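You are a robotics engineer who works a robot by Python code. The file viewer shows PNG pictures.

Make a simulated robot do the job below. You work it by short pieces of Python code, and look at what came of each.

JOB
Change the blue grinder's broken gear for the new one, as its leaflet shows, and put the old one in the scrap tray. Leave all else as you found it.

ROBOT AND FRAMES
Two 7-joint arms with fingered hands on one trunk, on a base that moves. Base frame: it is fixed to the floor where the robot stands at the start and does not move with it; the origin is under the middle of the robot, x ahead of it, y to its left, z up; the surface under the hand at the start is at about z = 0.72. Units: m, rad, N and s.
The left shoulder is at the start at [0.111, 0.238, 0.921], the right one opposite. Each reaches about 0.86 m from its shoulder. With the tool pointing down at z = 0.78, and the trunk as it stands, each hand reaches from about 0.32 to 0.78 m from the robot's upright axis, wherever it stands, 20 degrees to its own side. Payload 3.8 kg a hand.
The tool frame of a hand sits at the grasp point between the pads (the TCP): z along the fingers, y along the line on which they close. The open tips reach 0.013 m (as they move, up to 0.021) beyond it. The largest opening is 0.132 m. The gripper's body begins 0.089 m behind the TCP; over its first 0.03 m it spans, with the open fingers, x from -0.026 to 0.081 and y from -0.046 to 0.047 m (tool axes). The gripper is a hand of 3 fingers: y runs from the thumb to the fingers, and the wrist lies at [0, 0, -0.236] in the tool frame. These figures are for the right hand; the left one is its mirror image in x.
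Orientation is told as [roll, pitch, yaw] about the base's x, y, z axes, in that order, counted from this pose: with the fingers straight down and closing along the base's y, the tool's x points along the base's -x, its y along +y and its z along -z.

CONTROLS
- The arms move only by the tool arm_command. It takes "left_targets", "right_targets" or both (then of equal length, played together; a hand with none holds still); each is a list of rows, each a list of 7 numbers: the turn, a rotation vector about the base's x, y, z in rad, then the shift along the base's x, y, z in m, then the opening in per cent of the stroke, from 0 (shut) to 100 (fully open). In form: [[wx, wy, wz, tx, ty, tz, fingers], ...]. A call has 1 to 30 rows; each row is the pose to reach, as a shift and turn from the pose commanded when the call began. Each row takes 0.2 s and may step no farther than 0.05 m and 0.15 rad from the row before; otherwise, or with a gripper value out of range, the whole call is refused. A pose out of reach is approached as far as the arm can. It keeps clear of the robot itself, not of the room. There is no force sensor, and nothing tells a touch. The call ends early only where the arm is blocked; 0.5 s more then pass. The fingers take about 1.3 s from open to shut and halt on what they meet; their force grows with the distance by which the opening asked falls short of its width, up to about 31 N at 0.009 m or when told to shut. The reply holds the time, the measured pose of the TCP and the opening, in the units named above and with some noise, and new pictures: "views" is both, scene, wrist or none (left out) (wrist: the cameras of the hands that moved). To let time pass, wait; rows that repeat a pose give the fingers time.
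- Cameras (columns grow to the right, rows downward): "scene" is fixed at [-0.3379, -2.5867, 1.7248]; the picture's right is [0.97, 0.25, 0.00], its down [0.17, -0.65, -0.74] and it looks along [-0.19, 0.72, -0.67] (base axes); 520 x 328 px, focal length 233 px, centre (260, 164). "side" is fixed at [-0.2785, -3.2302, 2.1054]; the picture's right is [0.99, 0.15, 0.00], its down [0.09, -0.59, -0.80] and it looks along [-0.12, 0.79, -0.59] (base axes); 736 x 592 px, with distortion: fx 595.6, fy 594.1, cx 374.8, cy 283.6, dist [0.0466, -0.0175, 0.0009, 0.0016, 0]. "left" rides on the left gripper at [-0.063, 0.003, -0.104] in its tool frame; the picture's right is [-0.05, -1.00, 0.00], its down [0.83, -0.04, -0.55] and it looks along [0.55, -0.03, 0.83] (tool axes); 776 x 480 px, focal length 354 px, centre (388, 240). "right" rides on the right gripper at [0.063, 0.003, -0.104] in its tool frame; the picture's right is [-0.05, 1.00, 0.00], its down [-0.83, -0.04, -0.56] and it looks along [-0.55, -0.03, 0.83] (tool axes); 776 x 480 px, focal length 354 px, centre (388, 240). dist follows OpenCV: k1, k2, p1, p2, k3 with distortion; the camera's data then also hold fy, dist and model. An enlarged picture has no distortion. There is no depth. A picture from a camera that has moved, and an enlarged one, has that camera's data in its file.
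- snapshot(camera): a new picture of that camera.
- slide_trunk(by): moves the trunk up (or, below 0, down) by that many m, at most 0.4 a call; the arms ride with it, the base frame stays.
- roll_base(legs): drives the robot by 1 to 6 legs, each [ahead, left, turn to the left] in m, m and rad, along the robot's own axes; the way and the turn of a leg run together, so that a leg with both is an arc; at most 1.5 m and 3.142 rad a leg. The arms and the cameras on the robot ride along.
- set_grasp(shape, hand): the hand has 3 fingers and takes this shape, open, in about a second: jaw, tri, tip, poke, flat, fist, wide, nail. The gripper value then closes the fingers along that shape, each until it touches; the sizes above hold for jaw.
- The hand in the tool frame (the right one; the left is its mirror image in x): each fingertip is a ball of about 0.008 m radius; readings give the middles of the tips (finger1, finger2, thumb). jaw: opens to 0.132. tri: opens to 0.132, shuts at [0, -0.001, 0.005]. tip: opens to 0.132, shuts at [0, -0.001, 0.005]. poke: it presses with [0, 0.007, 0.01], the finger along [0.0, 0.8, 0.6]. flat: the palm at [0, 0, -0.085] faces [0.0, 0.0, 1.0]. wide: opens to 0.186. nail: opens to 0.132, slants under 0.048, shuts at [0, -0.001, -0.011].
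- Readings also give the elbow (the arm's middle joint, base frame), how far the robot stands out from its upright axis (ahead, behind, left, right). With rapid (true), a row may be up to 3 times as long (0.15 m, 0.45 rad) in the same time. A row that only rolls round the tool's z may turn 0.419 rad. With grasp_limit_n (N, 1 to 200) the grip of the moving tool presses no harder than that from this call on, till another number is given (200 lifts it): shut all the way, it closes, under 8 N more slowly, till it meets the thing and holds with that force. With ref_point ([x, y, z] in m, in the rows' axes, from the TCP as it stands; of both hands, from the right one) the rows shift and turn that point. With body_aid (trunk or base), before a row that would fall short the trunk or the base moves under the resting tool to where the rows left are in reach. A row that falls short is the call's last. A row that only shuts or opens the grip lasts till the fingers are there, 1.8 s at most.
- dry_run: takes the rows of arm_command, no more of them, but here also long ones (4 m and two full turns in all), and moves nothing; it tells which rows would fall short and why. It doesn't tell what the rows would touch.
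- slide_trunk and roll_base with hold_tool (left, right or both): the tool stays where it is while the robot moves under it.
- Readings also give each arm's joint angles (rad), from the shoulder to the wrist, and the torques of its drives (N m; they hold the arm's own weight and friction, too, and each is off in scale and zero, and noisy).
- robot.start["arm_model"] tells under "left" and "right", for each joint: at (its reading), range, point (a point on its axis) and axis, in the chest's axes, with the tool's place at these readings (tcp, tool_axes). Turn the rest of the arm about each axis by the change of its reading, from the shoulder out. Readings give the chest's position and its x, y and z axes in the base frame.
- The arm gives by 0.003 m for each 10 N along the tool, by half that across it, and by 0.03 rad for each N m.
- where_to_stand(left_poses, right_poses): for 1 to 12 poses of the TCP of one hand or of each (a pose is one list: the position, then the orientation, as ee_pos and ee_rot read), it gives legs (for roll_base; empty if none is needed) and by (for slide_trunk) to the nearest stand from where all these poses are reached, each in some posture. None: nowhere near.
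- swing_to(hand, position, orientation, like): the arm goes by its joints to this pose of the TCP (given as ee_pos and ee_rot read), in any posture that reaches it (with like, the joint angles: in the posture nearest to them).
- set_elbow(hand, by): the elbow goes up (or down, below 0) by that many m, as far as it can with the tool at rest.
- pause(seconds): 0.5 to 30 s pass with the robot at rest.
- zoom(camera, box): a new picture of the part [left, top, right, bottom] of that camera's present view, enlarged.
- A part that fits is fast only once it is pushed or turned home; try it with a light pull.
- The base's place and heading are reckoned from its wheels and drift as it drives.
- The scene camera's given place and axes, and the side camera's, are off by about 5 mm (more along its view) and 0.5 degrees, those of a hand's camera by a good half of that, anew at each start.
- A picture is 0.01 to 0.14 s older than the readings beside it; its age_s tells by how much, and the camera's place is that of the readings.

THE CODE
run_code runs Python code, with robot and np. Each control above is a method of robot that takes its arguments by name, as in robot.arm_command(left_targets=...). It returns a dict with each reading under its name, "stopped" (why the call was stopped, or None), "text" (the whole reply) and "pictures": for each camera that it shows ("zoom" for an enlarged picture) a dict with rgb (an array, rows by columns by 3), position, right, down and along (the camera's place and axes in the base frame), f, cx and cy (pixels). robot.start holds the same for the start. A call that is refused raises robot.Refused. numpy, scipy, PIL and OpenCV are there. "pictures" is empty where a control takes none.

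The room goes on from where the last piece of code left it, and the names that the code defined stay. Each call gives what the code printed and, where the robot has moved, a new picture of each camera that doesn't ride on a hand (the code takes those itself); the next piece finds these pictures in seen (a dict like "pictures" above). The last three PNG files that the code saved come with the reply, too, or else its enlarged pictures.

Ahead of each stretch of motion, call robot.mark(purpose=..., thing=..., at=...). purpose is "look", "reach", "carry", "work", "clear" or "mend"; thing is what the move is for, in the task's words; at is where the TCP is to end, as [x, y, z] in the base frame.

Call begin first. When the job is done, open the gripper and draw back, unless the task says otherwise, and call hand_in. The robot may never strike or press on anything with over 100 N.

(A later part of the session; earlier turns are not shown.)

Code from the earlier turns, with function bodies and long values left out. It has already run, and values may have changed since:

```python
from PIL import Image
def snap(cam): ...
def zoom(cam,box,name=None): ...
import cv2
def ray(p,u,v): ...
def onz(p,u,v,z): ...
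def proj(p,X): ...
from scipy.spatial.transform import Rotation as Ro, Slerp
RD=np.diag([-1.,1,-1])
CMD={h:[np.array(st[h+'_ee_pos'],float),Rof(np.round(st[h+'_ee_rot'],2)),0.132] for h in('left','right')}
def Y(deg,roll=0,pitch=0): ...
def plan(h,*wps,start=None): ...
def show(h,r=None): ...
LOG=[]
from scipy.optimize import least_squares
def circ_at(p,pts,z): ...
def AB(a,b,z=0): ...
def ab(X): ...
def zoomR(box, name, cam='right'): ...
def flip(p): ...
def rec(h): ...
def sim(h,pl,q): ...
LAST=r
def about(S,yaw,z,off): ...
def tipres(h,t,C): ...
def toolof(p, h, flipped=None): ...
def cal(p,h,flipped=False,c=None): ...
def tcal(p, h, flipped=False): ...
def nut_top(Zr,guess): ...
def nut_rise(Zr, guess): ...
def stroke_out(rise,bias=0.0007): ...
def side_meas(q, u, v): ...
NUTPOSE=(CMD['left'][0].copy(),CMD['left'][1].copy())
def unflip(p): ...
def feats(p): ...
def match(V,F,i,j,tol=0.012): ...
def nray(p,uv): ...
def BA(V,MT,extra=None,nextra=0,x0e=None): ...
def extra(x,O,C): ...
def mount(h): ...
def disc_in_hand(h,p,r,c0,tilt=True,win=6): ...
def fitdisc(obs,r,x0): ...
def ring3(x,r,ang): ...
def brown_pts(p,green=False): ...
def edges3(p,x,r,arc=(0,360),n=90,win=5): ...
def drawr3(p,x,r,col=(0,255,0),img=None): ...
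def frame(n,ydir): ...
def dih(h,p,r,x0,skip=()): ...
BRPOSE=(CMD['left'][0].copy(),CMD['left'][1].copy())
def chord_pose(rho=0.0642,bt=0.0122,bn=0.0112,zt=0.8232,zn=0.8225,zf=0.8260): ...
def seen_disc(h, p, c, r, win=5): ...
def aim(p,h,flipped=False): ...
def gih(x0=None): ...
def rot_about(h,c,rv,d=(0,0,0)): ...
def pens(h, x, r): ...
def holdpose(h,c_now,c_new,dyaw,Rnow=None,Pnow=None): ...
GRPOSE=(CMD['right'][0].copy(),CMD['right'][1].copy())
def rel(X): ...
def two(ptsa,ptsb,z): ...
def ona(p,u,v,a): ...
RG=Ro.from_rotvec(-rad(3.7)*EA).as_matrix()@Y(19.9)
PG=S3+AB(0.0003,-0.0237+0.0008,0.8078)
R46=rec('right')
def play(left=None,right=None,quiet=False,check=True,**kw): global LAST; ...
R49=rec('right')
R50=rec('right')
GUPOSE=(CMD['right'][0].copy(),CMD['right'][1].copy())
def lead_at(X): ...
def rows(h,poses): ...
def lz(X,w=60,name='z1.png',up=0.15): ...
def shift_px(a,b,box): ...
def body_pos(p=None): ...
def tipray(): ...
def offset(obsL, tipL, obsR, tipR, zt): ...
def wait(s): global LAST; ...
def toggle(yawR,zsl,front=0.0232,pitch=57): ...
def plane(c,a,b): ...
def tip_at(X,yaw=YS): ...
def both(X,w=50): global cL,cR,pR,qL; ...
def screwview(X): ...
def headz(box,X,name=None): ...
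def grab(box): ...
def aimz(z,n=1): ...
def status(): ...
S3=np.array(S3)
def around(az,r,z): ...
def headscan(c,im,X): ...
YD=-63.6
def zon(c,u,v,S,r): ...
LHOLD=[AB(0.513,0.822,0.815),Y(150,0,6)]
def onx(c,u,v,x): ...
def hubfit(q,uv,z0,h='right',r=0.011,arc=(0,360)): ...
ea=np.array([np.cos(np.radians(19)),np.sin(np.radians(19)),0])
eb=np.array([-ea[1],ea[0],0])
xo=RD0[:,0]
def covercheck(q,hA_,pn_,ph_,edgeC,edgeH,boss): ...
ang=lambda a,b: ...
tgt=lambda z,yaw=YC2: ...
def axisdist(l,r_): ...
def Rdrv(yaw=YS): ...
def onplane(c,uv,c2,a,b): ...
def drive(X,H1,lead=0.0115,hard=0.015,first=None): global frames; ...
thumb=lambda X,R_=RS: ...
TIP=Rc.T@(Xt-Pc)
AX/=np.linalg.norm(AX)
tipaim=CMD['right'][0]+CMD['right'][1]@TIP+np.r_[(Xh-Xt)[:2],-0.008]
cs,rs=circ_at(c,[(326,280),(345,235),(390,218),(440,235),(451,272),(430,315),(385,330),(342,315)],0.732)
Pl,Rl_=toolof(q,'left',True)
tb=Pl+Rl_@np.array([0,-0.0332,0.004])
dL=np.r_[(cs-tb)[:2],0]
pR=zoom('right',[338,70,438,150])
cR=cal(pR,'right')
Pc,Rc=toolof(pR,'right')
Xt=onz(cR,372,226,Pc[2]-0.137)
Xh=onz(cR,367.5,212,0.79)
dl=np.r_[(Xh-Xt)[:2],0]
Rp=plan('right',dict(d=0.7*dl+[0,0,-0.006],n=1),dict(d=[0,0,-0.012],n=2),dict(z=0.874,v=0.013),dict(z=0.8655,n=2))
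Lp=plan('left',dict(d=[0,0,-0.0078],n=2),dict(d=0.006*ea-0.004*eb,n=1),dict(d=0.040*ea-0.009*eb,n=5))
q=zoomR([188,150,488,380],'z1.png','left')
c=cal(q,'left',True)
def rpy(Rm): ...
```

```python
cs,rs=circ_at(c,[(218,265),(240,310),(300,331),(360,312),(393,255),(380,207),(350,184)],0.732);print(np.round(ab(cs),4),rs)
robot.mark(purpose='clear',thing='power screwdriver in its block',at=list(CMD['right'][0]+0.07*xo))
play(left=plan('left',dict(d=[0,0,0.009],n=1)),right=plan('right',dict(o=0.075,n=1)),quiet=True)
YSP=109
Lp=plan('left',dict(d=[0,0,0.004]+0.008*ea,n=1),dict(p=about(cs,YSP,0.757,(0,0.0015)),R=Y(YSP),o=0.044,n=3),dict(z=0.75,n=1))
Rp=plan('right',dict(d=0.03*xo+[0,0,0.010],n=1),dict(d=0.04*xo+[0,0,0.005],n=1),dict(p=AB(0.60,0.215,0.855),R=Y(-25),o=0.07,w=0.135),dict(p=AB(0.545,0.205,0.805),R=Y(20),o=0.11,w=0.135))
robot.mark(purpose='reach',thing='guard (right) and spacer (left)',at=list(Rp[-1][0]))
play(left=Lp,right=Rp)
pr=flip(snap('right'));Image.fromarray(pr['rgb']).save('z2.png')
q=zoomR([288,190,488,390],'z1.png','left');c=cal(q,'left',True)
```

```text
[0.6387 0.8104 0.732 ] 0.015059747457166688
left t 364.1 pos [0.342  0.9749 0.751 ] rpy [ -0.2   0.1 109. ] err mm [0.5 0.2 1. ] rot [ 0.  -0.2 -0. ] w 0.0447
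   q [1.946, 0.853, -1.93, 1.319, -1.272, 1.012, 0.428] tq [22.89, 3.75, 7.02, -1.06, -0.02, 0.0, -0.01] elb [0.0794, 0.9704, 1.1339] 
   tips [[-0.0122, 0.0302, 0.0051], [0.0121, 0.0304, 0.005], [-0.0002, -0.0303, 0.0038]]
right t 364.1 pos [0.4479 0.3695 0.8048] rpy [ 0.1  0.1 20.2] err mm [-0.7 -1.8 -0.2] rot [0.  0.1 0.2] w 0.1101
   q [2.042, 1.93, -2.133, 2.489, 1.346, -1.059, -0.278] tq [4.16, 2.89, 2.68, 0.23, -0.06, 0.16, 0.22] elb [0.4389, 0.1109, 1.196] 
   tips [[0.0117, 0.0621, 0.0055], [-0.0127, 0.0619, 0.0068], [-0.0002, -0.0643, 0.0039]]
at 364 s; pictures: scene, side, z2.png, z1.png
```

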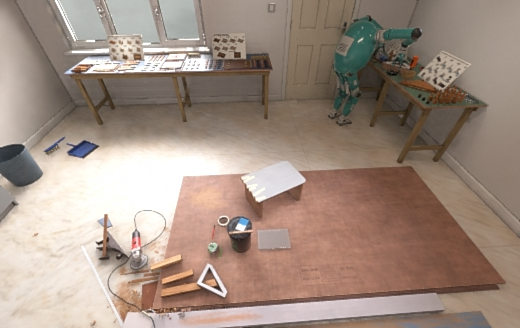

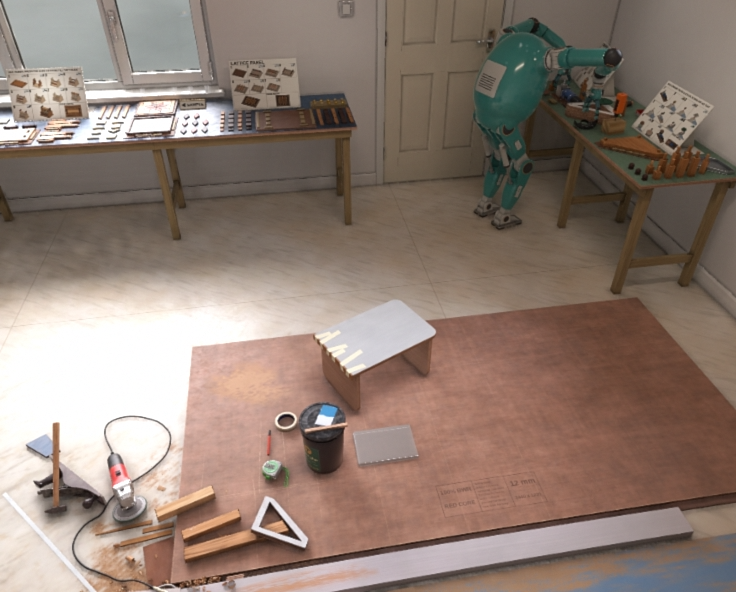

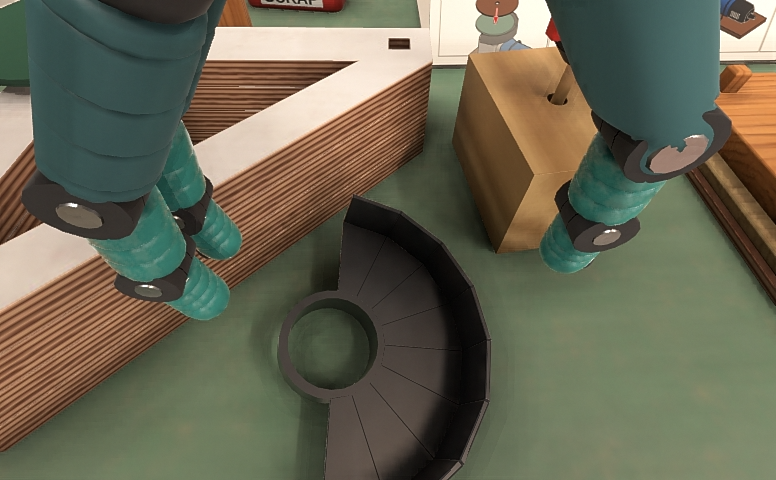

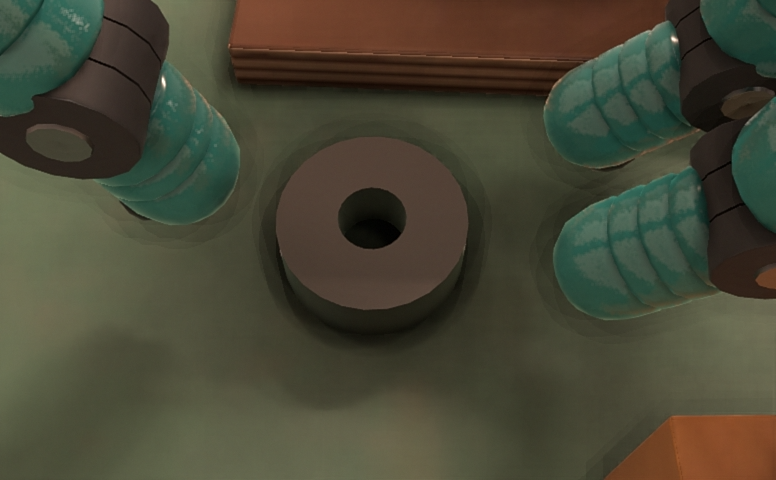

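```python
qg=zoomR([240,185,540,480],'z2.png','right');cG=cal(qg,'right',True)
qc=zoomR([265,280,400,415],'z1.png','right');cC=cal(qc,'right',True)
```

```text
at 364 s; pictures: z2.png, z1.png
```

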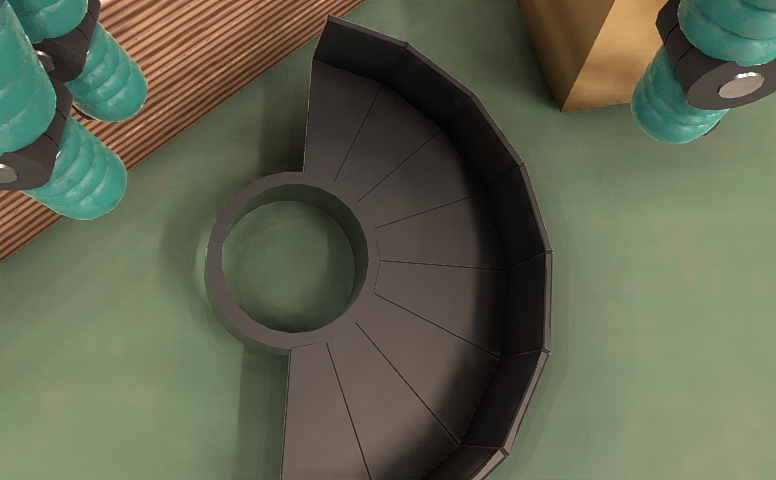

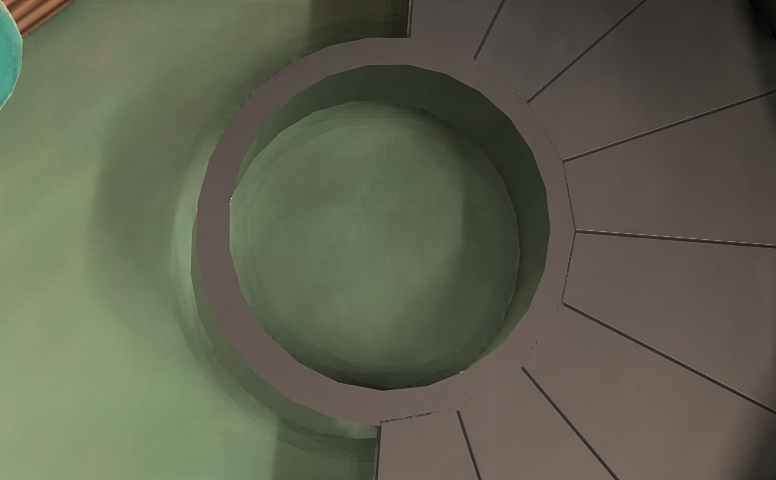

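```python
def gpt(r,k,z): 
    a=np.radians(-22.5*k);return np.array([r*np.cos(a),r*np.sin(a),z])
foot=[(314,58),(384,84),(443,128),(487,190),(504,268),(500,357),(461,443)]
top=[(329,16),(408,42),(474,95),(526,164),(552,251),(550,351),(508,453)]
ringT=[(231,235),(248,155),(305,95),(390,65),(470,85),(535,160),(550,232),(520,320),(465,370),(385,390),(300,365),(250,305)]
ringB=[(245,170),(290,125),(365,101),(440,115),(500,170),(520,240),(505,310)]
ringO=[(197,235),(215,160),(290,65),(360,40),(215,320),(290,395),(370,422)]
def gres(x,cG,cC):
    Rg_=Ro.from_rotvec(x[3:6]).as_matrix();O=x[:3];ri,rc,hc,ro=x[6:10];res=[]
    for k,uv in enumerate(foot): res+=list((proj(cG,O+Rg_@gpt(ri,k,0))-uv)/3.3)
    for k,uv in enumerate(top): res+=list((proj(cG,O+Rg_@gpt(0.0705,k,0.0255))-uv)/3.3)
    n=Rg_[:,2]
    for pts,r_,z_ in((ringT,rc,0),(ringB,rc,-hc),(ringO,ro,0)):
        for uv in pts:
            o,d=ray(cC,*uv);Cc=O+n*z_;P=o+d*((Cc-o)@n)/(d@n);res.append((np.linalg.norm(P-Cc)-r_)*1e3)
    s_=np.sqrt(1-n[2]**2)
    res.append((O[2]-hc*n[2]-ro*s_-0.72)*2e3)
    res.append((ro-0.0253)*5e3)
    return res
x0=np.r_[AB(0.535,0.232,0.742),Ro.from_euler('xyz',[18,0,20],degrees=True).as_rotvec(),0.068,0.0212,0.014,0.0253]
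s=least_squares(gres,x0,args=(cG,cC),x_scale=[1e-3]*3+[1e-2]*3+[1e-3]*4,loss='soft_l1',f_scale=0.3);x=s.x
GO=x[:3];GR=Ro.from_rotvec(x[3:6]).as_matrix()
print(np.round(ab(GO),4),np.round(Ro.from_matrix(GR).as_euler('xyz',degrees=True),1),np.round(x[6:],4),np.round(np.abs(s.fun).max(),2),np.round(np.abs(s.fun).mean(),2))
print('wall foot z',(GO+GR@gpt(0.0705,4,0))[2],'wall top',(GO+GR@gpt(0.0705,4,0.0255))[2],'collar far top',(GO+GR@np.array([0,0.0253,0]))[2])
```

```text
[0.5343 0.2302 0.7404] [18.3 -3.5 17.3] [0.069  0.0215 0.0131 0.0253] 0.86 0.33
wall foot z 0.718273889943314 wall top 0.7424355252008739 collar far top 0.7483263133210519
at 364 s; pictures: none, as the robot has not moved
```

```python
for nm in['R46','R47','R48','R49','R50']:
    v=globals()[nm];print(nm,type(v),np.round(ab(np.array(v['position'])),3),np.round(v['right'],2),v['f'])
Image.fromarray(R46['rgb']).save('z0.png');Image.fromarray(R49['rgb']).save('z1.png');Image.fromarray(R50['rgb']).save('z2.png')
```

```text
R46 <class 'dict'> [0.549 0.708 0.912] [-0.3   0.95 -0.06] 353.6
R47 <class 'dict'> [0.548 0.709 0.922] [-0.29  0.95 -0.07] 353.6
R48 <class 'dict'> [0.477 0.293 0.973] [-0.29  0.95 -0.07] 353.6
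R49 <class 'dict'> [0.473 0.221 0.871] [-0.29  0.95 -0.07] 353.6
R50 <class 'dict'> [0.473 0.223 0.846] [-0.29  0.95 -0.07] 353.6
at 364 s; pictures: z0.png, z1.png, z2.png
```

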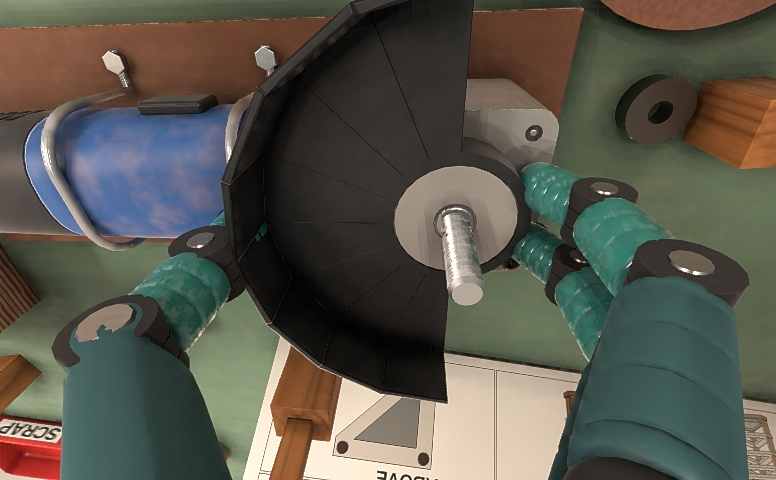

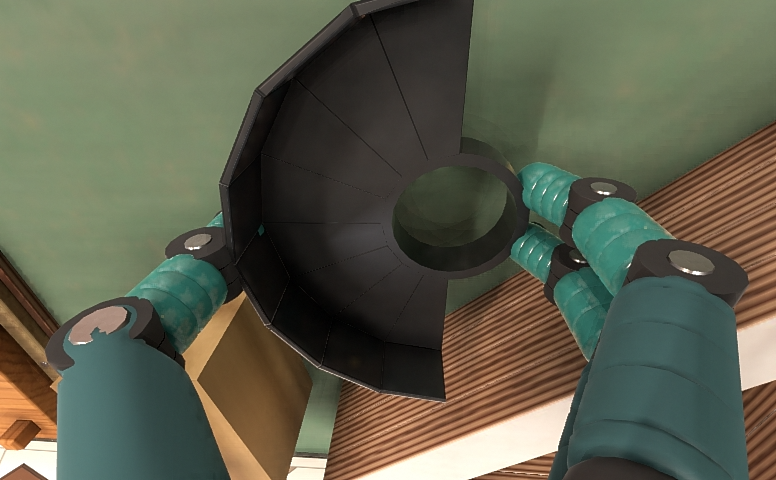

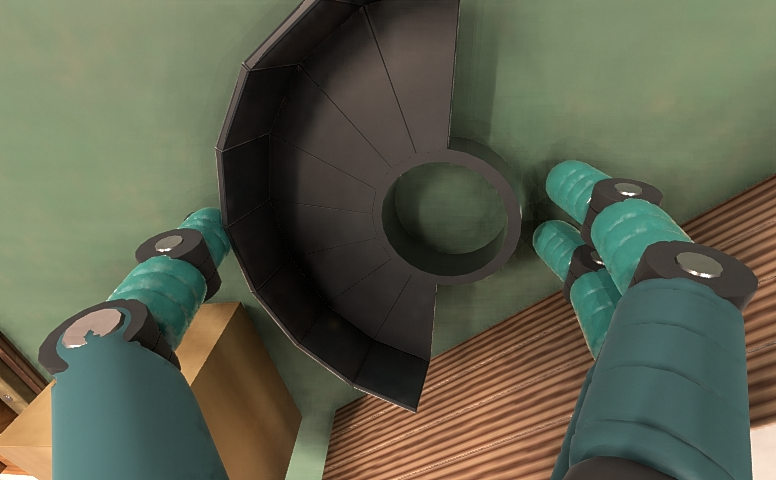

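```python
c46=cal(R46,'right');c49=cal(R49,'right');c50=cal(R50,'right')
top46=[(447,402),(382,393),(321,367),(268,325),(231,262),(222,183),(258,91),(351,3)]
top49=[(446,401),(381,393),(320,366),(266,324),(229,262),(220,184),(256,92),(350,4)]
foot49=[(443,349),(386,343),(334,320),(291,280),(264,224),(262,154),(296,77),(370,13)]
rT49=[(392,214),(420,175),(455,166),(495,180),(517,215),(505,250),(460,271),(415,255)];rB49=[(506,205),(486,235),(445,247),(405,228)]
top50=[(417,411),(352,386),(297,345),(253,292),(223,227),(216,150),(243,65)]
foot50=[(430,362),(377,341),(329,306),(293,259),(272,203),(270,134),(299,66)]
def pose(x): return x[:3],Ro.from_rotvec(x[3:6]).as_matrix()
def vres(c,P,pts,r,z,sc): O,Rg_=P;return [v for k,uv in enumerate(pts) for v in (proj(c,O+Rg_@gpt(r,k,z))-uv)/sc]
def rres(c,P,pts,r,z):
    O,Rg_=P;n=Rg_[:,2];out=[]
    for uv in pts:
        o,d=ray(c,*uv);Cc=O+n*z;Pp=o+d*((Cc-o)@n)/(d@n);out.append((np.linalg.norm(Pp-Cc)-r)*1e3)
    return out
def allres(x):
    ri,rc,hc,Rw,Hw=x[:5];P46=(np.r_[x[5:7],0.8035],Ro.from_euler('z',x[7]).as_matrix());P49=pose(x[8:14]);Pn=pose(x[14:20]);P50=pose(x[20:26])
    r=vres(c46,P46,top46,Rw,Hw,3)+vres(c49,P49,top49,Rw,Hw,3)+vres(c49,P49,foot49,ri,0,3)+rres(c49,P49,rT49,rc,0)+rres(c49,P49,rB49,rc,-hc)
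    r+=vres(cG,Pn,top,Rw,Hw,3.3)+vres(cG,Pn,foot,ri,0,3.3)+rres(cC,Pn,ringT,rc,0)+rres(cC,Pn,ringB,rc,-hc)
    r+=vres(c50,P50,top50,Rw,Hw,3)+vres(c50,P50,foot50,ri,0,3)
    r+=[(rc-0.0214)*5e3]
    return r
xx=np.r_[0.069,0.0214,0.014,0.0705,0.0255,S3[:2],np.radians(20),AB(0.535,0.235,0.761),Ro.from_euler('z',20,degrees=True).as_rotvec(),x[:6],x[:6]]
s=least_squares(allres,xx,x_scale=[1e-3]*7+[1e-2]+([1e-3]*3+[1e-2]*3)*3,loss='soft_l1',f_scale=0.3);y=s.x
print('shape',np.round(y[:5],4),'seated',rel(np.r_[y[5:7],0]),np.degrees(y[7]),np.abs(s.fun).mean())
for nm,i in(('49',8),('now',14),('50',20)):
    O,Rg_=pose(y[i:i+6]);print(nm,np.round(ab(O),4),np.round(Ro.from_matrix(Rg_).as_euler('xyz',degrees=True),1),'foot z',[round((O+Rg_@gpt(y[3],k,0))[2],4) for k in(3,4,5)],'collar low',round((O+Rg_@np.array([0,-0.0253,-y[2]]))[2],4))
```

```text
shape [0.0679 0.0214 0.016  0.0703 0.0238] seated [ 0.2 -0.7  0. ] 19.473930042378534 0.2775046846019138
49 [0.5359 0.2345 0.7631] [-0.3  0.7 18.8] foot z [np.float64(0.7631), np.float64(0.7635), np.float64(0.7638)] collar low 0.7472
now [0.5342 0.2297 0.7416] [17.8 -3.7 17.2] foot z [np.float64(0.7235), np.float64(0.7201), np.float64(0.72)] collar low 0.7187
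50 [0.5341 0.2315 0.741 ] [14.5 -3.7 17.8] foot z [np.float64(0.7264), np.float64(0.7234), np.float64(0.723)] collar low 0.7191
at 364 s; pictures: none, as the robot has not moved
```

```python
GR=Ro.from_euler('xyz',[16.7,-3.4,17.4],degrees=True).as_matrix();GO=np.r_[(pose(y[14:20])[0]*0.7+pose(y[20:26])[0]*0.3)[:2],0.7425]
Rloc=Y(0,-8.5,0);Ploc=np.array([0,0.0295,-0.004])-Rloc@np.array([0,0.0517,0.0053]);print(Ploc,Ploc+Rloc@np.array([0,-0.052,0.0045]))
RGW=GR@Rloc;PGW=GO+GR@Ploc;print(rpy(RGW),np.round(ab(PGW),4),'thumb z open',(PGW+RGW@np.array([0,-0.060,0.0042]))[2])
nG=GR[:,2]
cb,e=hubfit(q,(372,221),-0.019,h='left',r=0.015);print(np.round(cb,4),e)
dL=CMD['left'][1]@np.array([-cb[0],cb[1]-0.0015,0]);print(np.round(dL*1000,1))
Rp=plan('right',dict(p=PGW+0.04*nG,R=RGW,o=0.103,n=3),dict(p=PGW+0.016*nG,n=2))
Lp=plan('left',dict(p=np.r_[(CMD['left'][0]+dL)[:2],0.741],R=Y(YSP,1.2,0),o=0.038,n=3),dict(z=0.7338,o=0.034,n=2))
play(left=Lp,right=Rp)
pr=flip(snap('right'));Image.fromarray(pr['rgb']).save('z2.png')
q=zoomR([308,190,468,350],'z1.png','left');c=cal(q,'left',True)
```

```text
[ 0.     -0.0208  0.0089] [ 0.     -0.0729  0.0121]
[ 8.2 -3.4 17.4] [0.5334 0.2077 0.745 ] thumb z open 0.7323208958826737
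[-0.001  -0.0036 -0.0194] 0.03472149673639912
[5.1 0.7 0. ]
left t 365.6 pos [0.3475 0.9762 0.7339] rpy [  1.1   0.1 109. ] err mm [0.9 0.8 0.1] rot [-0.  -0.1 -0. ] w 0.0351
   q [1.916, 0.806, -1.922, 1.237, -1.255, 1.031, 0.391] tq [22.71, 4.35, 6.2, -0.61, 0.0, 0.0, 0.0] elb [0.0939, 0.9637, 1.119] 
   tips [[-0.0121, 0.0246, 0.0051], [0.0114, 0.025, 0.0048], [0.0001, -0.0259, 0.0039]]
right t 365.6 pos [0.4376 0.3647 0.7609] rpy [ 8.  -3.2 17.3] err mm [ 0.4 -0.7  0.6] rot [-0.3  0.1 -0.1] w 0.1006
   q [2.11, 1.983, -2.454, 2.48, 1.084, -0.78, -0.209] tq [2.02, 2.24, 2.34, 0.52, 0.03, 0.26, 0.09] elb [0.4249, 0.0987, 1.1831] 
   tips [[0.0117, 0.0592, 0.0053], [-0.0119, 0.0593, 0.0053], [0.0006, -0.0599, 0.0038]]
at 366 s; pictures: scene, side, z2.png, z1.png
```

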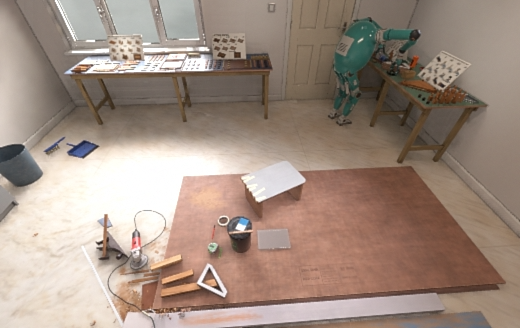

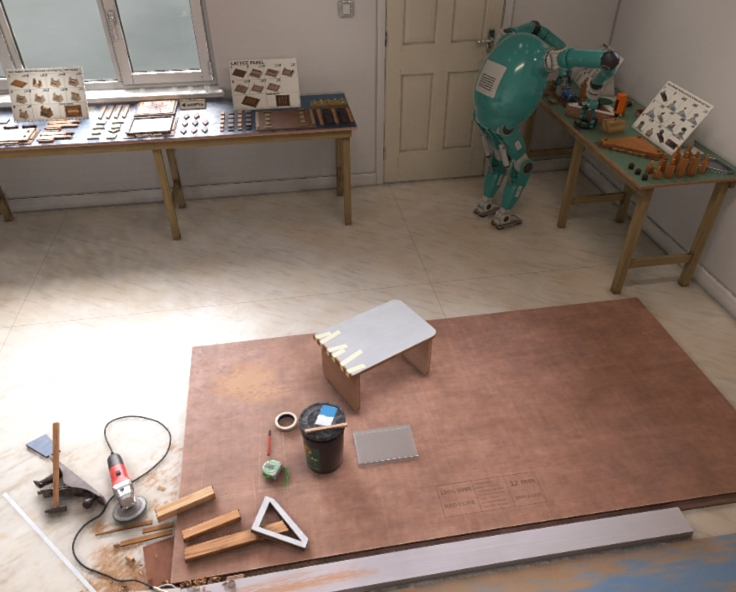

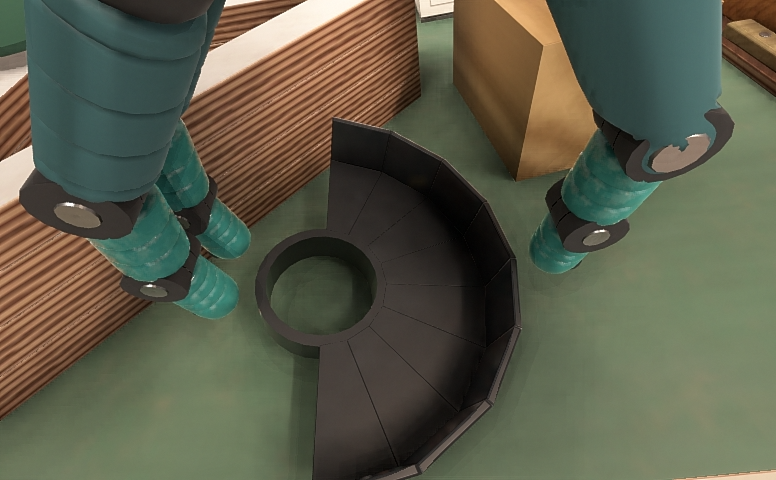

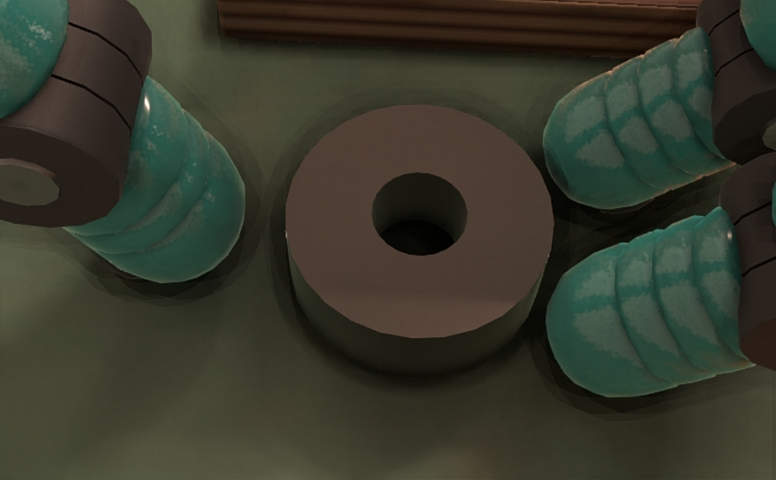

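```python
SH=y[:5].copy()
def fitguard(c,top,foot,ringT,P0,ks=None):
    def f(x):
        P=pose(x);return vres(c,P,top,SH[3],SH[4],3)+vres(c,P,foot,SH[0],0,3)+rres(c,P,ringT,SH[1],0)
    s=least_squares(f,np.r_[P0[0],Ro.from_matrix(P0[1]).as_rotvec()],x_scale=[1e-3]*3+[1e-2]*3,loss='soft_l1',f_scale=0.3);return pose(s.x),np.abs(s.fun).mean()
cr=cal(pr,'right',True)
(O2,R2_),e=fitguard(cr,[(333,118),(391,130),(443,159),(486,201),(515,258),(521,328),(495,404),(424,471)],[(331,160),(383,171),(428,197),(465,234),(485,285),(487,347),(459,410),(393,467)],[(271,296),(284,257),(322,237),(355,250),(374,285),(360,320),(322,335),(290,325)],(GO,GR))
print(np.round(ab(O2),4),np.round(Ro.from_matrix(R2_).as_euler('xyz',degrees=True),1),e)
Pc,Rc=toolof(pr,'right',True)
print('TCP in guard frame',np.round(R2_.T@(Pc-O2),4),'wanted',np.round(Ploc+[0,0,0.016],4))
cb,e=hubfit(q,(420,220),-0.002,h='left',r=0.015);print(np.round(cb,4),e)
```

```text
[0.5344 0.2294 0.741 ] [17.2 -4.  17.3] 0.4071155237348085
TCP in guard frame [ 0.0001 -0.0207  0.0263] wanted [ 0.     -0.0208  0.0249]
[-0.0002  0.0024 -0.0029] 0.05418806676881806
at 366 s; pictures: none, as the robot has not moved
```

```python
play(right=plan('right',dict(d=-0.0172*nG,n=3)),left=plan('left',dict(d=[0,0,-0.0007],n=1)),quiet=True)
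play(right=plan('right',dict(o=0,n=1)),grasp_limit_n=22)
play(left=plan('left',dict(o=0.020,n=1),dict(n=2)),grasp_limit_n=8)
pr=flip(snap('right'));Image.fromarray(pr['rgb']).save('z2.png');show('right')
q1=zoomR([308,190,468,350],'z1.png','left')
```

```text
right t 367.6 pos [0.4355 0.3674 0.7442] rpy [ 7.9 -3.2 17.4] err mm [-1.1 -3.   0.3] rot [-0.3  0.1  0. ] w 0.0896
   q [2.068, 1.89, -2.478, 2.457, 0.993, -0.71, -0.096] tq [3.35, 2.72, 2.37, 1.83, -0.1, 0.35, 0.25] elb [0.4428, 0.12, 1.1862] 
   tips [[0.0121, 0.0521, 0.0053], [-0.0121, 0.0525, 0.0049], [-0.0005, -0.0547, 0.0047]]
left t 368.7 pos [0.3477 0.9762 0.7336] rpy [  1.   -0.2 109. ] err mm [1.1 0.8 0.5] rot [ 0.2 -0.1 -0. ] w 0.0238
   q [1.916, 0.806, -1.922, 1.237, -1.257, 1.03, 0.391] tq [20.86, 3.33, 5.61, -0.78, 0.11, 0.27, -0.03] elb [0.0939, 0.9637, 1.119] 
   tips [[-0.0126, 0.0191, 0.0053], [0.0122, 0.0184, 0.0053], [-0.0003, -0.0198, 0.0046]]
right t 368.7 pos [0.4356 0.3676 0.7443] rpy [ 8.  -3.2 17.4] err mm [-1.  -2.8  0.4] rot [-0.2  0.1  0. ] w 0.0875
   q [2.07, 1.89, -2.478, 2.457, 0.995, -0.712, -0.098] tq [3.36, 3.46, 2.47, 1.5, -0.02, 0.28, 0.22] elb [0.4428, 0.12, 1.1862] 
   tips [[0.0113, 0.0511, 0.0056], [-0.0121, 0.0525, 0.0049], [0.0004, -0.054, 0.0039]]
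at 369 s; pictures: scene, side, z2.png, z1.png
```

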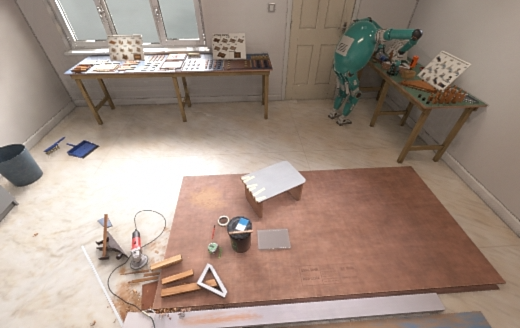

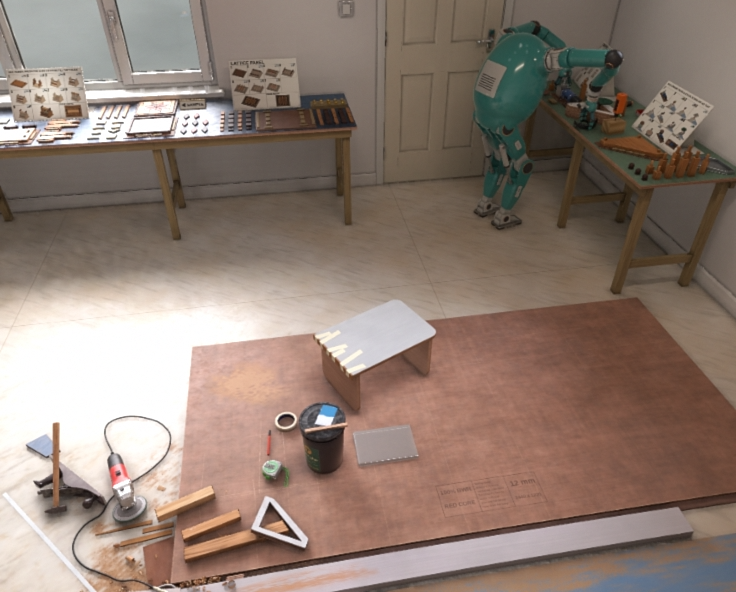

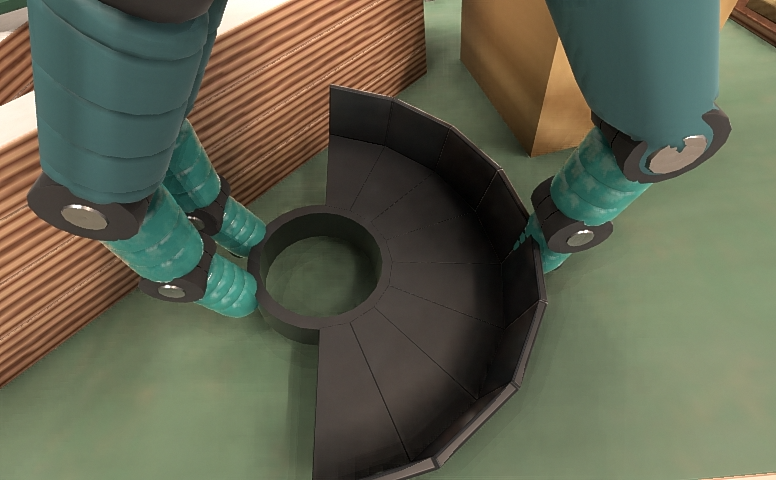

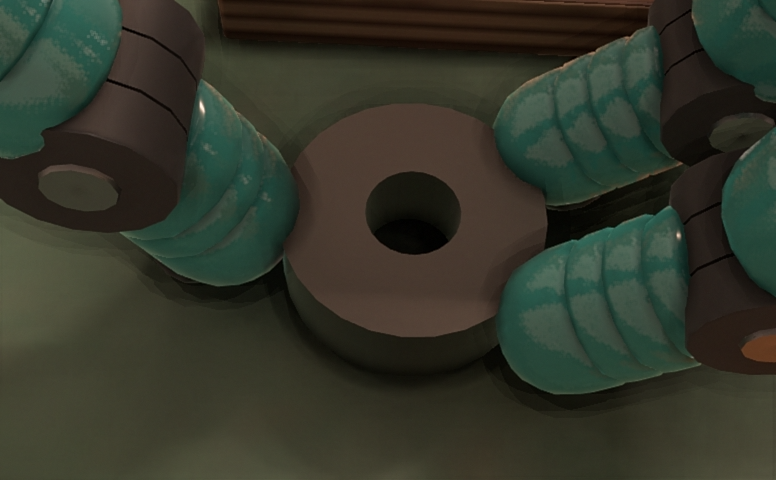

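```python
robot.mark(purpose='carry',thing='guard (right) and spacer (left)',at=list(PG+[0,0,0.06]))
play(left=plan('left',dict(d=[0,0,0.005],n=1),dict(d=[0,0,0.016],n=2)),right=plan('right',dict(d=[0,0,0.006],n=1),dict(d=[0,0,0.02],R=Y(18.5,2,-2),n=2)))
pr2=flip(snap('right'));Image.fromarray(pr2['rgb']).save('z2.png')
q2=zoomR([308,190,468,350],'z1.png','left')
cb1,e=hubfit(q1,(414,220),-0.003,h='left',r=0.015);cb2,e2=hubfit(q2,(414,220),-0.003,h='left',r=0.015);print(np.round(cb1,4),np.round(cb2,4),e,e2)
```

```text
left t 369.7 pos [0.3452 0.9761 0.7548] rpy [  1.1  -0.1 109. ] err mm [-1.4  0.7  0.7] rot [ 0.1 -0.1 -0. ] w 0.0238
   q [1.951, 0.834, -1.913, 1.272, -1.25, 1.059, 0.4] tq [23.34, 4.0, 7.06, -1.38, 0.07, 0.08, -0.03] elb [0.087, 0.9676, 1.1327] 
   tips [[-0.0126, 0.0191, 0.0053], [0.0122, 0.0184, 0.0053], [-0.0003, -0.0198, 0.0046]]
right t 369.7 pos [0.4371 0.3681 0.7709] rpy [ 1.8 -1.8 18.6] err mm [ 0.5 -2.3  1. ] rot [-0.2  0.1  0.1] w 0.0874
   q [2.135, 1.88, -2.403, 2.505, 1.121, -0.916, -0.117] tq [5.0, 2.51, 3.09, 0.81, -0.03, 0.02, 0.15] elb [0.449, 0.1206, 1.1884] 
   tips [[0.0113, 0.0511, 0.0056], [-0.0121, 0.0525, 0.0049], [0.0004, -0.054, 0.0039]]
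[-0.0005  0.0016 -0.0031] [-0.0008  0.0017 -0.0033] 0.0987154835664526 0.09032211085474931
at 370 s; pictures: scene, side, z2.png, z1.png
```

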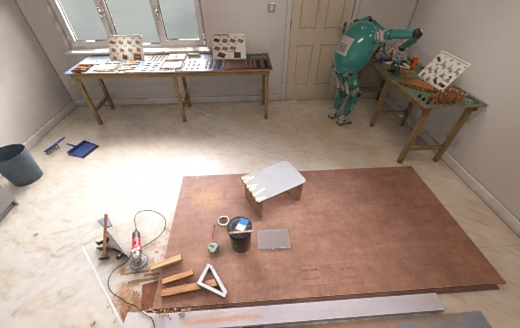

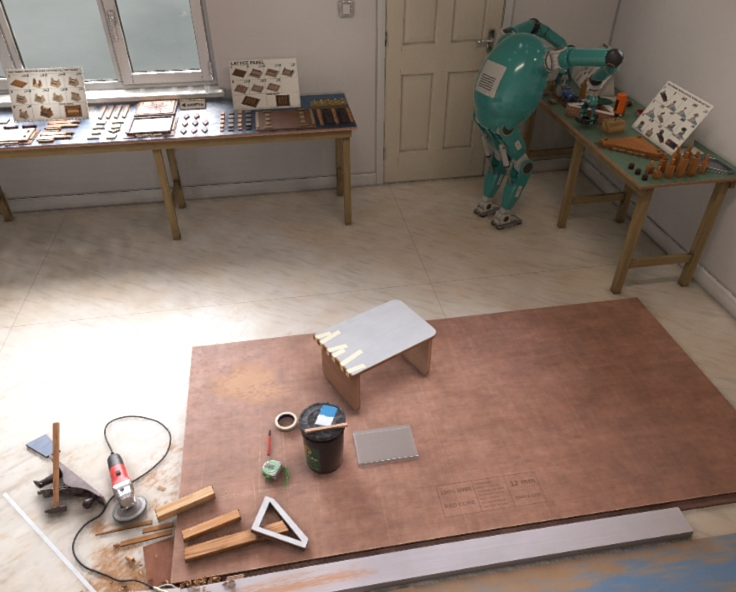

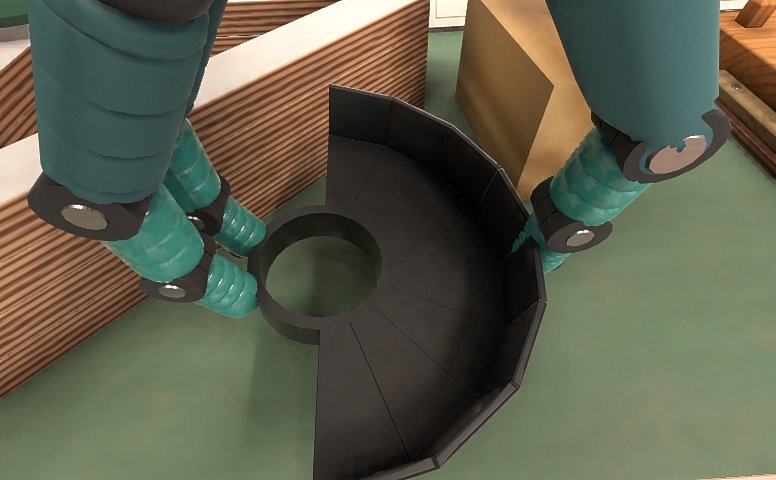

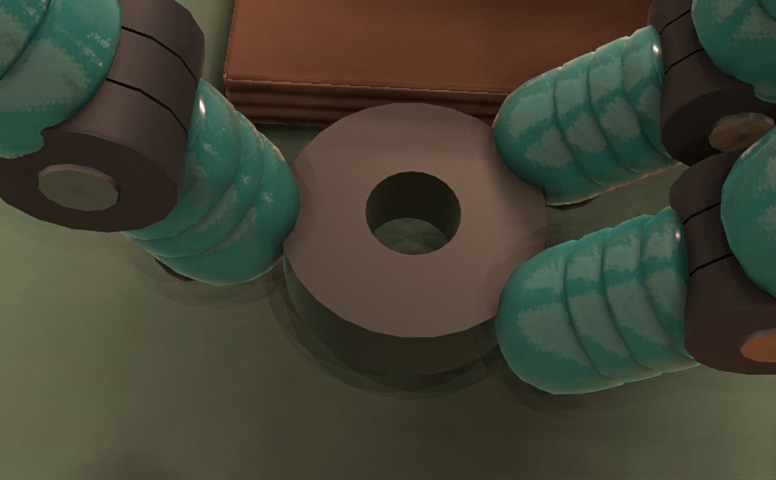

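```python
cr=cal(pr2,'right',True);Pc,Rc=toolof(pr2,'right',True)
GV=dict(top=[(331,85),(395,97),(452,126),(501,169),(535,229),(547,303),(521,389),(441,467)],foot=[(330,135),(386,146),(435,172),(476,209),(502,262),(506,326),(477,396),(410,461)],ring=[(265,274),(280,236),(322,213),(362,228),(383,263),(368,297),(322,317),(285,305)])
(O2,R2_),e=fitguard(cr,GV['top'],GV['foot'],GV['ring'],(Pc-Rc@Rloc.T@Ploc,Rc@Rloc.T))
Rloc2=R2_.T@Rc;Ploc2=R2_.T@(Pc-O2);print(rpy(Rloc2),np.round(Ploc2,4),e)
GS=Ro.from_euler('z',19.5,degrees=True).as_matrix();OS=np.r_[S3[:2]+[0.0003,0.0003],0.8035]
RG2=GS@Rloc2;PG2=OS+GS@Ploc2;print(rpy(RG2),np.round(ab(PG2),4))
Rp=plan('right',dict(p=AB(0.552,0.232,0.825),R=Y(19,-5,0),v=0.02),dict(p=AB(0.575,0.34,0.858),R=RG2,v=0.03),dict(p=AB(0.605,0.62,0.882),v=0.037),dict(p=PG2+[0,0,0.066],v=0.025),dict(p=PG2+[0,0,0.057],n=1))
Lp=plan('left',dict(p=AB(0.635,0.812,0.805),v=0.018),dict(p=AB(0.58,0.812,0.82),R=Y(128,0,2),v=0.02,w=0.08),dict(p=LHOLD[0],R=LHOLD[1],v=0.02,w=0.08))
s=sim('left',Lp,np.array(LAST['left_joint angles']));assert s[:,1].max()<0.992
play(left=Lp,right=Rp)
qR=zoomR([228,190,468,400],'z2.png','right');cR=cal(qR,'right',True)
qL=lz(np.r_[S3[:2],0.825],240,'z1.png',0.0);cL=cal(qL,'left',True)
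```

```text
[-7.9  0.6 -0.9] [-0.0006 -0.021   0.0097] 0.374898612973735
[-7.9  0.6 18.6] [0.6111 0.7015 0.8132]
left t 374.4 pos [0.2176 0.9441 0.8161] rpy [  0.1   5.9 150. ] err mm [ 0.2 -0.1  1.1] rot [-0.   0.1 -0. ] w 0.0238
   q [2.131, 1.318, -2.049, 1.969, -1.412, 0.899, 1.326] tq [17.13, 2.02, 7.65, -0.52, 0.0, -0.09, 0.01] elb [-0.053, 1.0031, 1.2107] 
   tips [[-0.0126, 0.0191, 0.0053], [0.0122, 0.0184, 0.0053], [-0.0003, -0.0198, 0.0046]]
right t 374.4 pos [0.3481 0.861  0.87  ] rpy [-7.8  0.7 18.9] err mm [-1.3 -1.3 -0.2] rot [0.  0.1 0.3] w 0.0852
   q [2.182, 0.211, -1.719, 0.932, 1.979, -1.464, -0.12] tq [19.9, 10.25, 3.48, -2.12, -0.04, -0.02, 0.33] elb [0.373, 0.6035, 1.1648] 
   tips [[0.0112, 0.0499, 0.0046], [-0.0118, 0.0503, 0.0049], [-0.0002, -0.0525, 0.0034]]
at 374 s; pictures: scene, side, z2.png, z1.png
```

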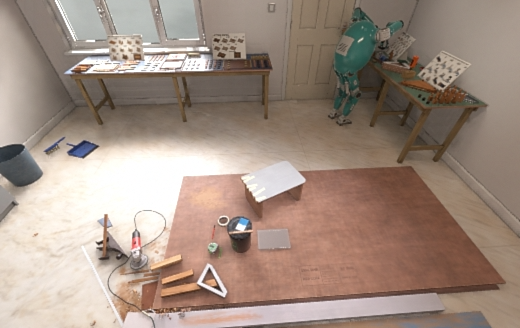

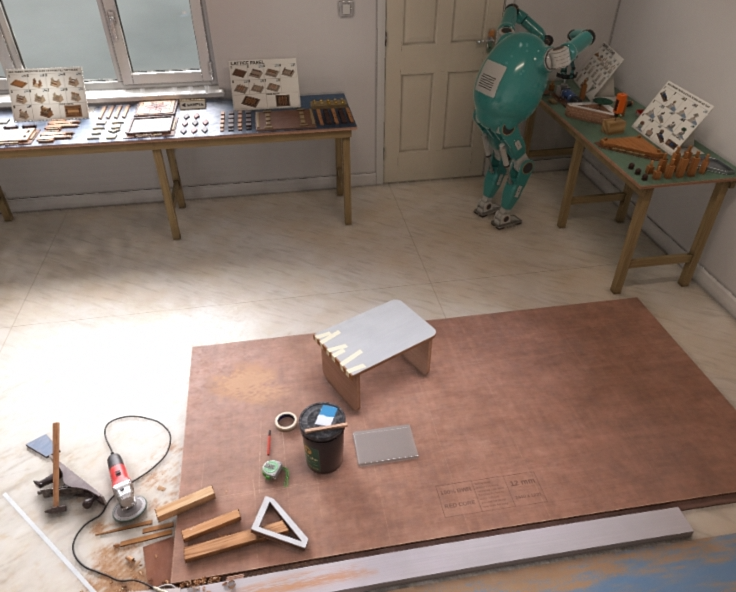

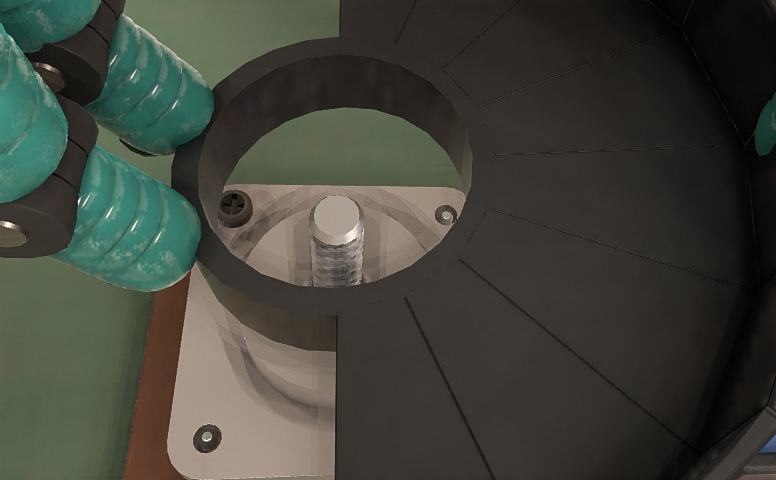

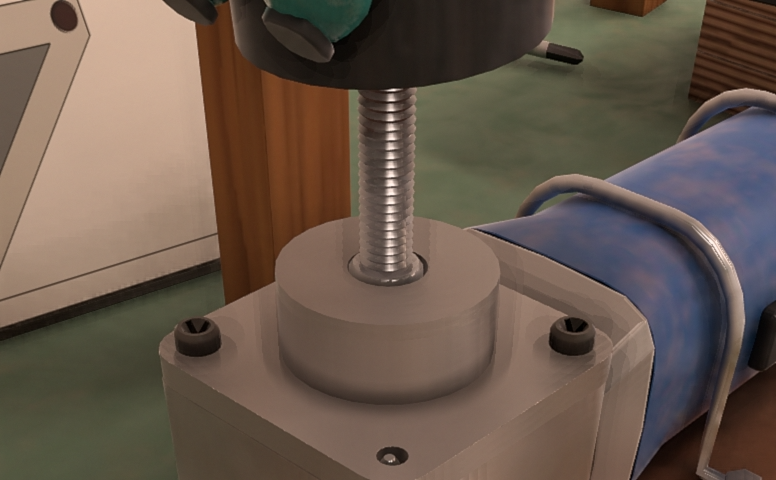

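```python
pr3=flip(snap('right'));cr=cal(pr3,'right',True);Pc,Rc=toolof(pr3,'right',True)
im=pr3['rgb'].copy()
Rg_=Rc@Rloc2.T;O_=Pc-Rg_@Ploc2
for k in range(9):
    for r_,z_ in((SH[3],SH[4]),(SH[0],0)):
        u,v=proj(cr,O_+Rg_@gpt(r_,k,z_));cv2.circle(im,(int(u),int(v)),2,(255,0,0),-1)
Image.fromarray(im).save('z2.png')
```

```text
at 374 s; pictures: z2.png
```

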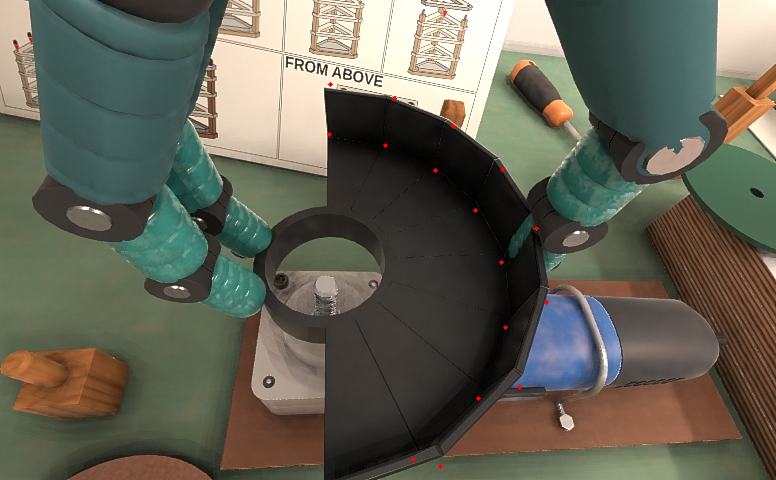

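```python
qa=zoomR([300,70,580,280],'z1.png','right');qb=zoomR([300,270,580,480],'z2.png','right')
for qq,n in((qa,'z1.png'),(qb,'z2.png')): Image.fromarray((255*(qq['rgb']/255.)**0.5).astype(np.uint8)).save(n)
```

```text
at 374 s; pictures: z1.png, z2.png
```

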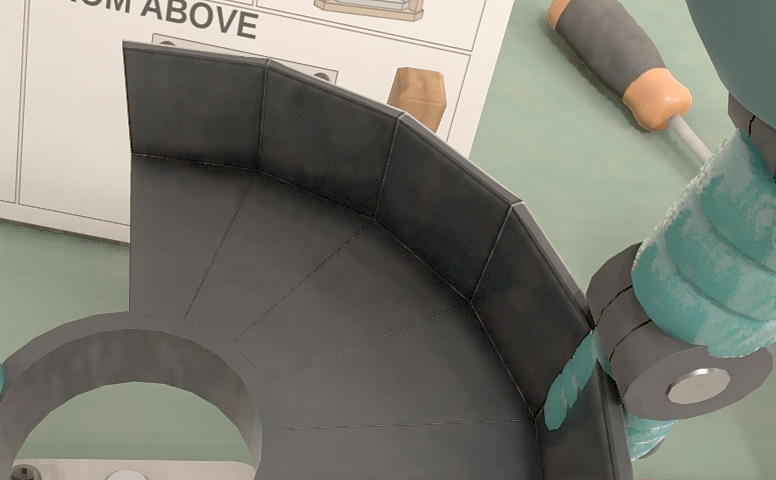

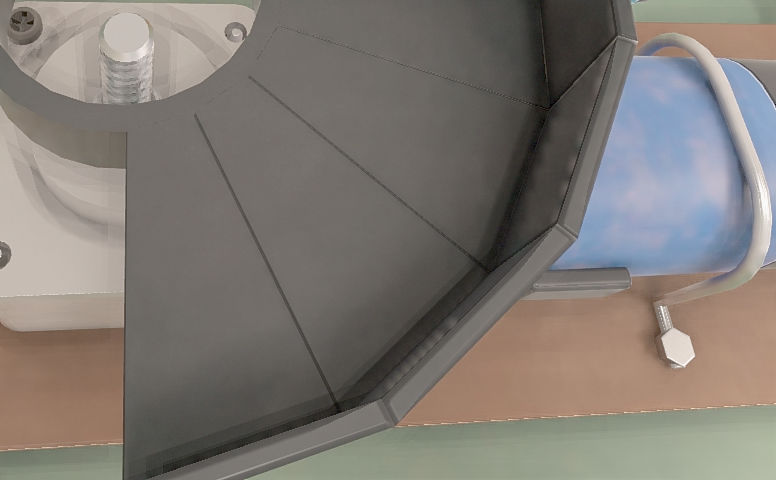

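```python
ta,tb_,tr=[tcal(z,'right',True) for z in(qa,qb,qR)]
obs=[(ta,SH[3],SH[4],{0:(123,41),1:(269,59),2:(403,112),3:(523,203)}),(ta,SH[0],0,{0:(132,153),1:(260,171),2:(374,218),3:(470,301),4:(535,420)}),(tb_,SH[3],SH[4],{5:(638,42),6:(578,238),7:(395,427)}),(tb_,SH[0],0,{5:(549,108),6:(487,270)})]
rT=[(199,175),(230,100),(290,62),(345,55),(410,75),(460,130),(472,175),(455,235),(400,272),(330,287),(260,268),(215,225)];rB=[(222,185),(270,130),(345,108),(420,128),(460,170)]
def f(x):
    P=pose(x);O,Rg_=P;r=[]
    for c_,r_,z_,dd in obs:
        for k,uv in dd.items(): r+=list((proj(c_,O+Rg_@gpt(r_+x[6]*(z_>0)+x[8]*(z_==0),k,z_+x[7]*(z_>0)))-uv)/7)
    return r+rres(tr,P,rT,SH[1],0)+rres(tr,P,rB,SH[1],-SH[2])+[x[6]*300,x[7]*300,x[8]*300]
Rg0=RD@Rloc2.T;s=least_squares(f,np.r_[-Rg0@Ploc2,Ro.from_matrix(Rg0).as_rotvec(),0,0,0],x_scale=[1e-3]*3+[1e-2]*3+[1e-3]*3,loss='soft_l1',f_scale=0.3)
O_,Rg_=pose(s.x);Rloc3=Rg_.T@RD;Ploc3=-Rg_.T@O_;print(rpy(Rloc3),np.round(Ploc3,4),np.round(s.x[6:],4),np.abs(s.fun).mean())
Pc,Rc=toolof(qR,'right',True);Ow=Pc-Rc@Rloc3.T@Ploc3;St=onz(cR,336,214,0.840);print('collar',rel(Ow),'spindle',rel(St),np.round(Ro.from_matrix(Rc@Rloc3.T).as_euler('xyz',degrees=True),1))
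```

```text
[-4.4 -0.6 -2.1] [-0.0019 -0.0212  0.0087] [ 0.     -0.0001 -0.0003] 0.22476520744435877
collar [  0.9  -0.7 859.7] spindle [  1.   -0.2 840. ] [-3.4  1.6 20.9]
at 374 s; pictures: none, as the robot has not moved
```

```python
Oaim=CMD['right'][0]-CMD['right'][1]@Rloc3.T@Ploc3+np.r_[(St-Ow)[:2],0]
gp=lambda dz,dxy=(0,0): np.r_[Oaim[:2]+dxy,0.8035+dz]+GS@Ploc3
RG3=GS@Rloc3;print(rpy(RG3),np.round(ab(gp(0)),4))
play(right=plan('right',dict(p=gp(0.040),R=RG3,n=2),dict(p=gp(0.0195),n=3)))
qR=zoomR([228,190,468,400],'z2.png','right');cR=cal(qR,'right',True)
qL=lz(np.r_[S3[:2],0.805],170,'z1.png',0.0);cL=cal(qL,'left',True)
```

```text
[-4.4 -0.6 17.4] [0.6105 0.7015 0.8122]
right t 375.7 pos [0.3491 0.8602 0.8315] rpy [-4.6 -0.3 17.6] err mm [ 0.3 -1.8 -0.2] rot [-0.3  0.3  0.2] w 0.0852
   q [2.155, 0.25, -1.765, 1.04, 1.944, -1.323, -0.04] tq [19.74, 9.22, 4.26, -2.21, -0.08, 0.05, 0.11] elb [0.3932, 0.5973, 1.1527] 
   tips [[0.0112, 0.0499, 0.0046], [-0.0118, 0.0503, 0.0049], [-0.0002, -0.0525, 0.0034]]
at 376 s; pictures: scene, side, z2.png, z1.png
```

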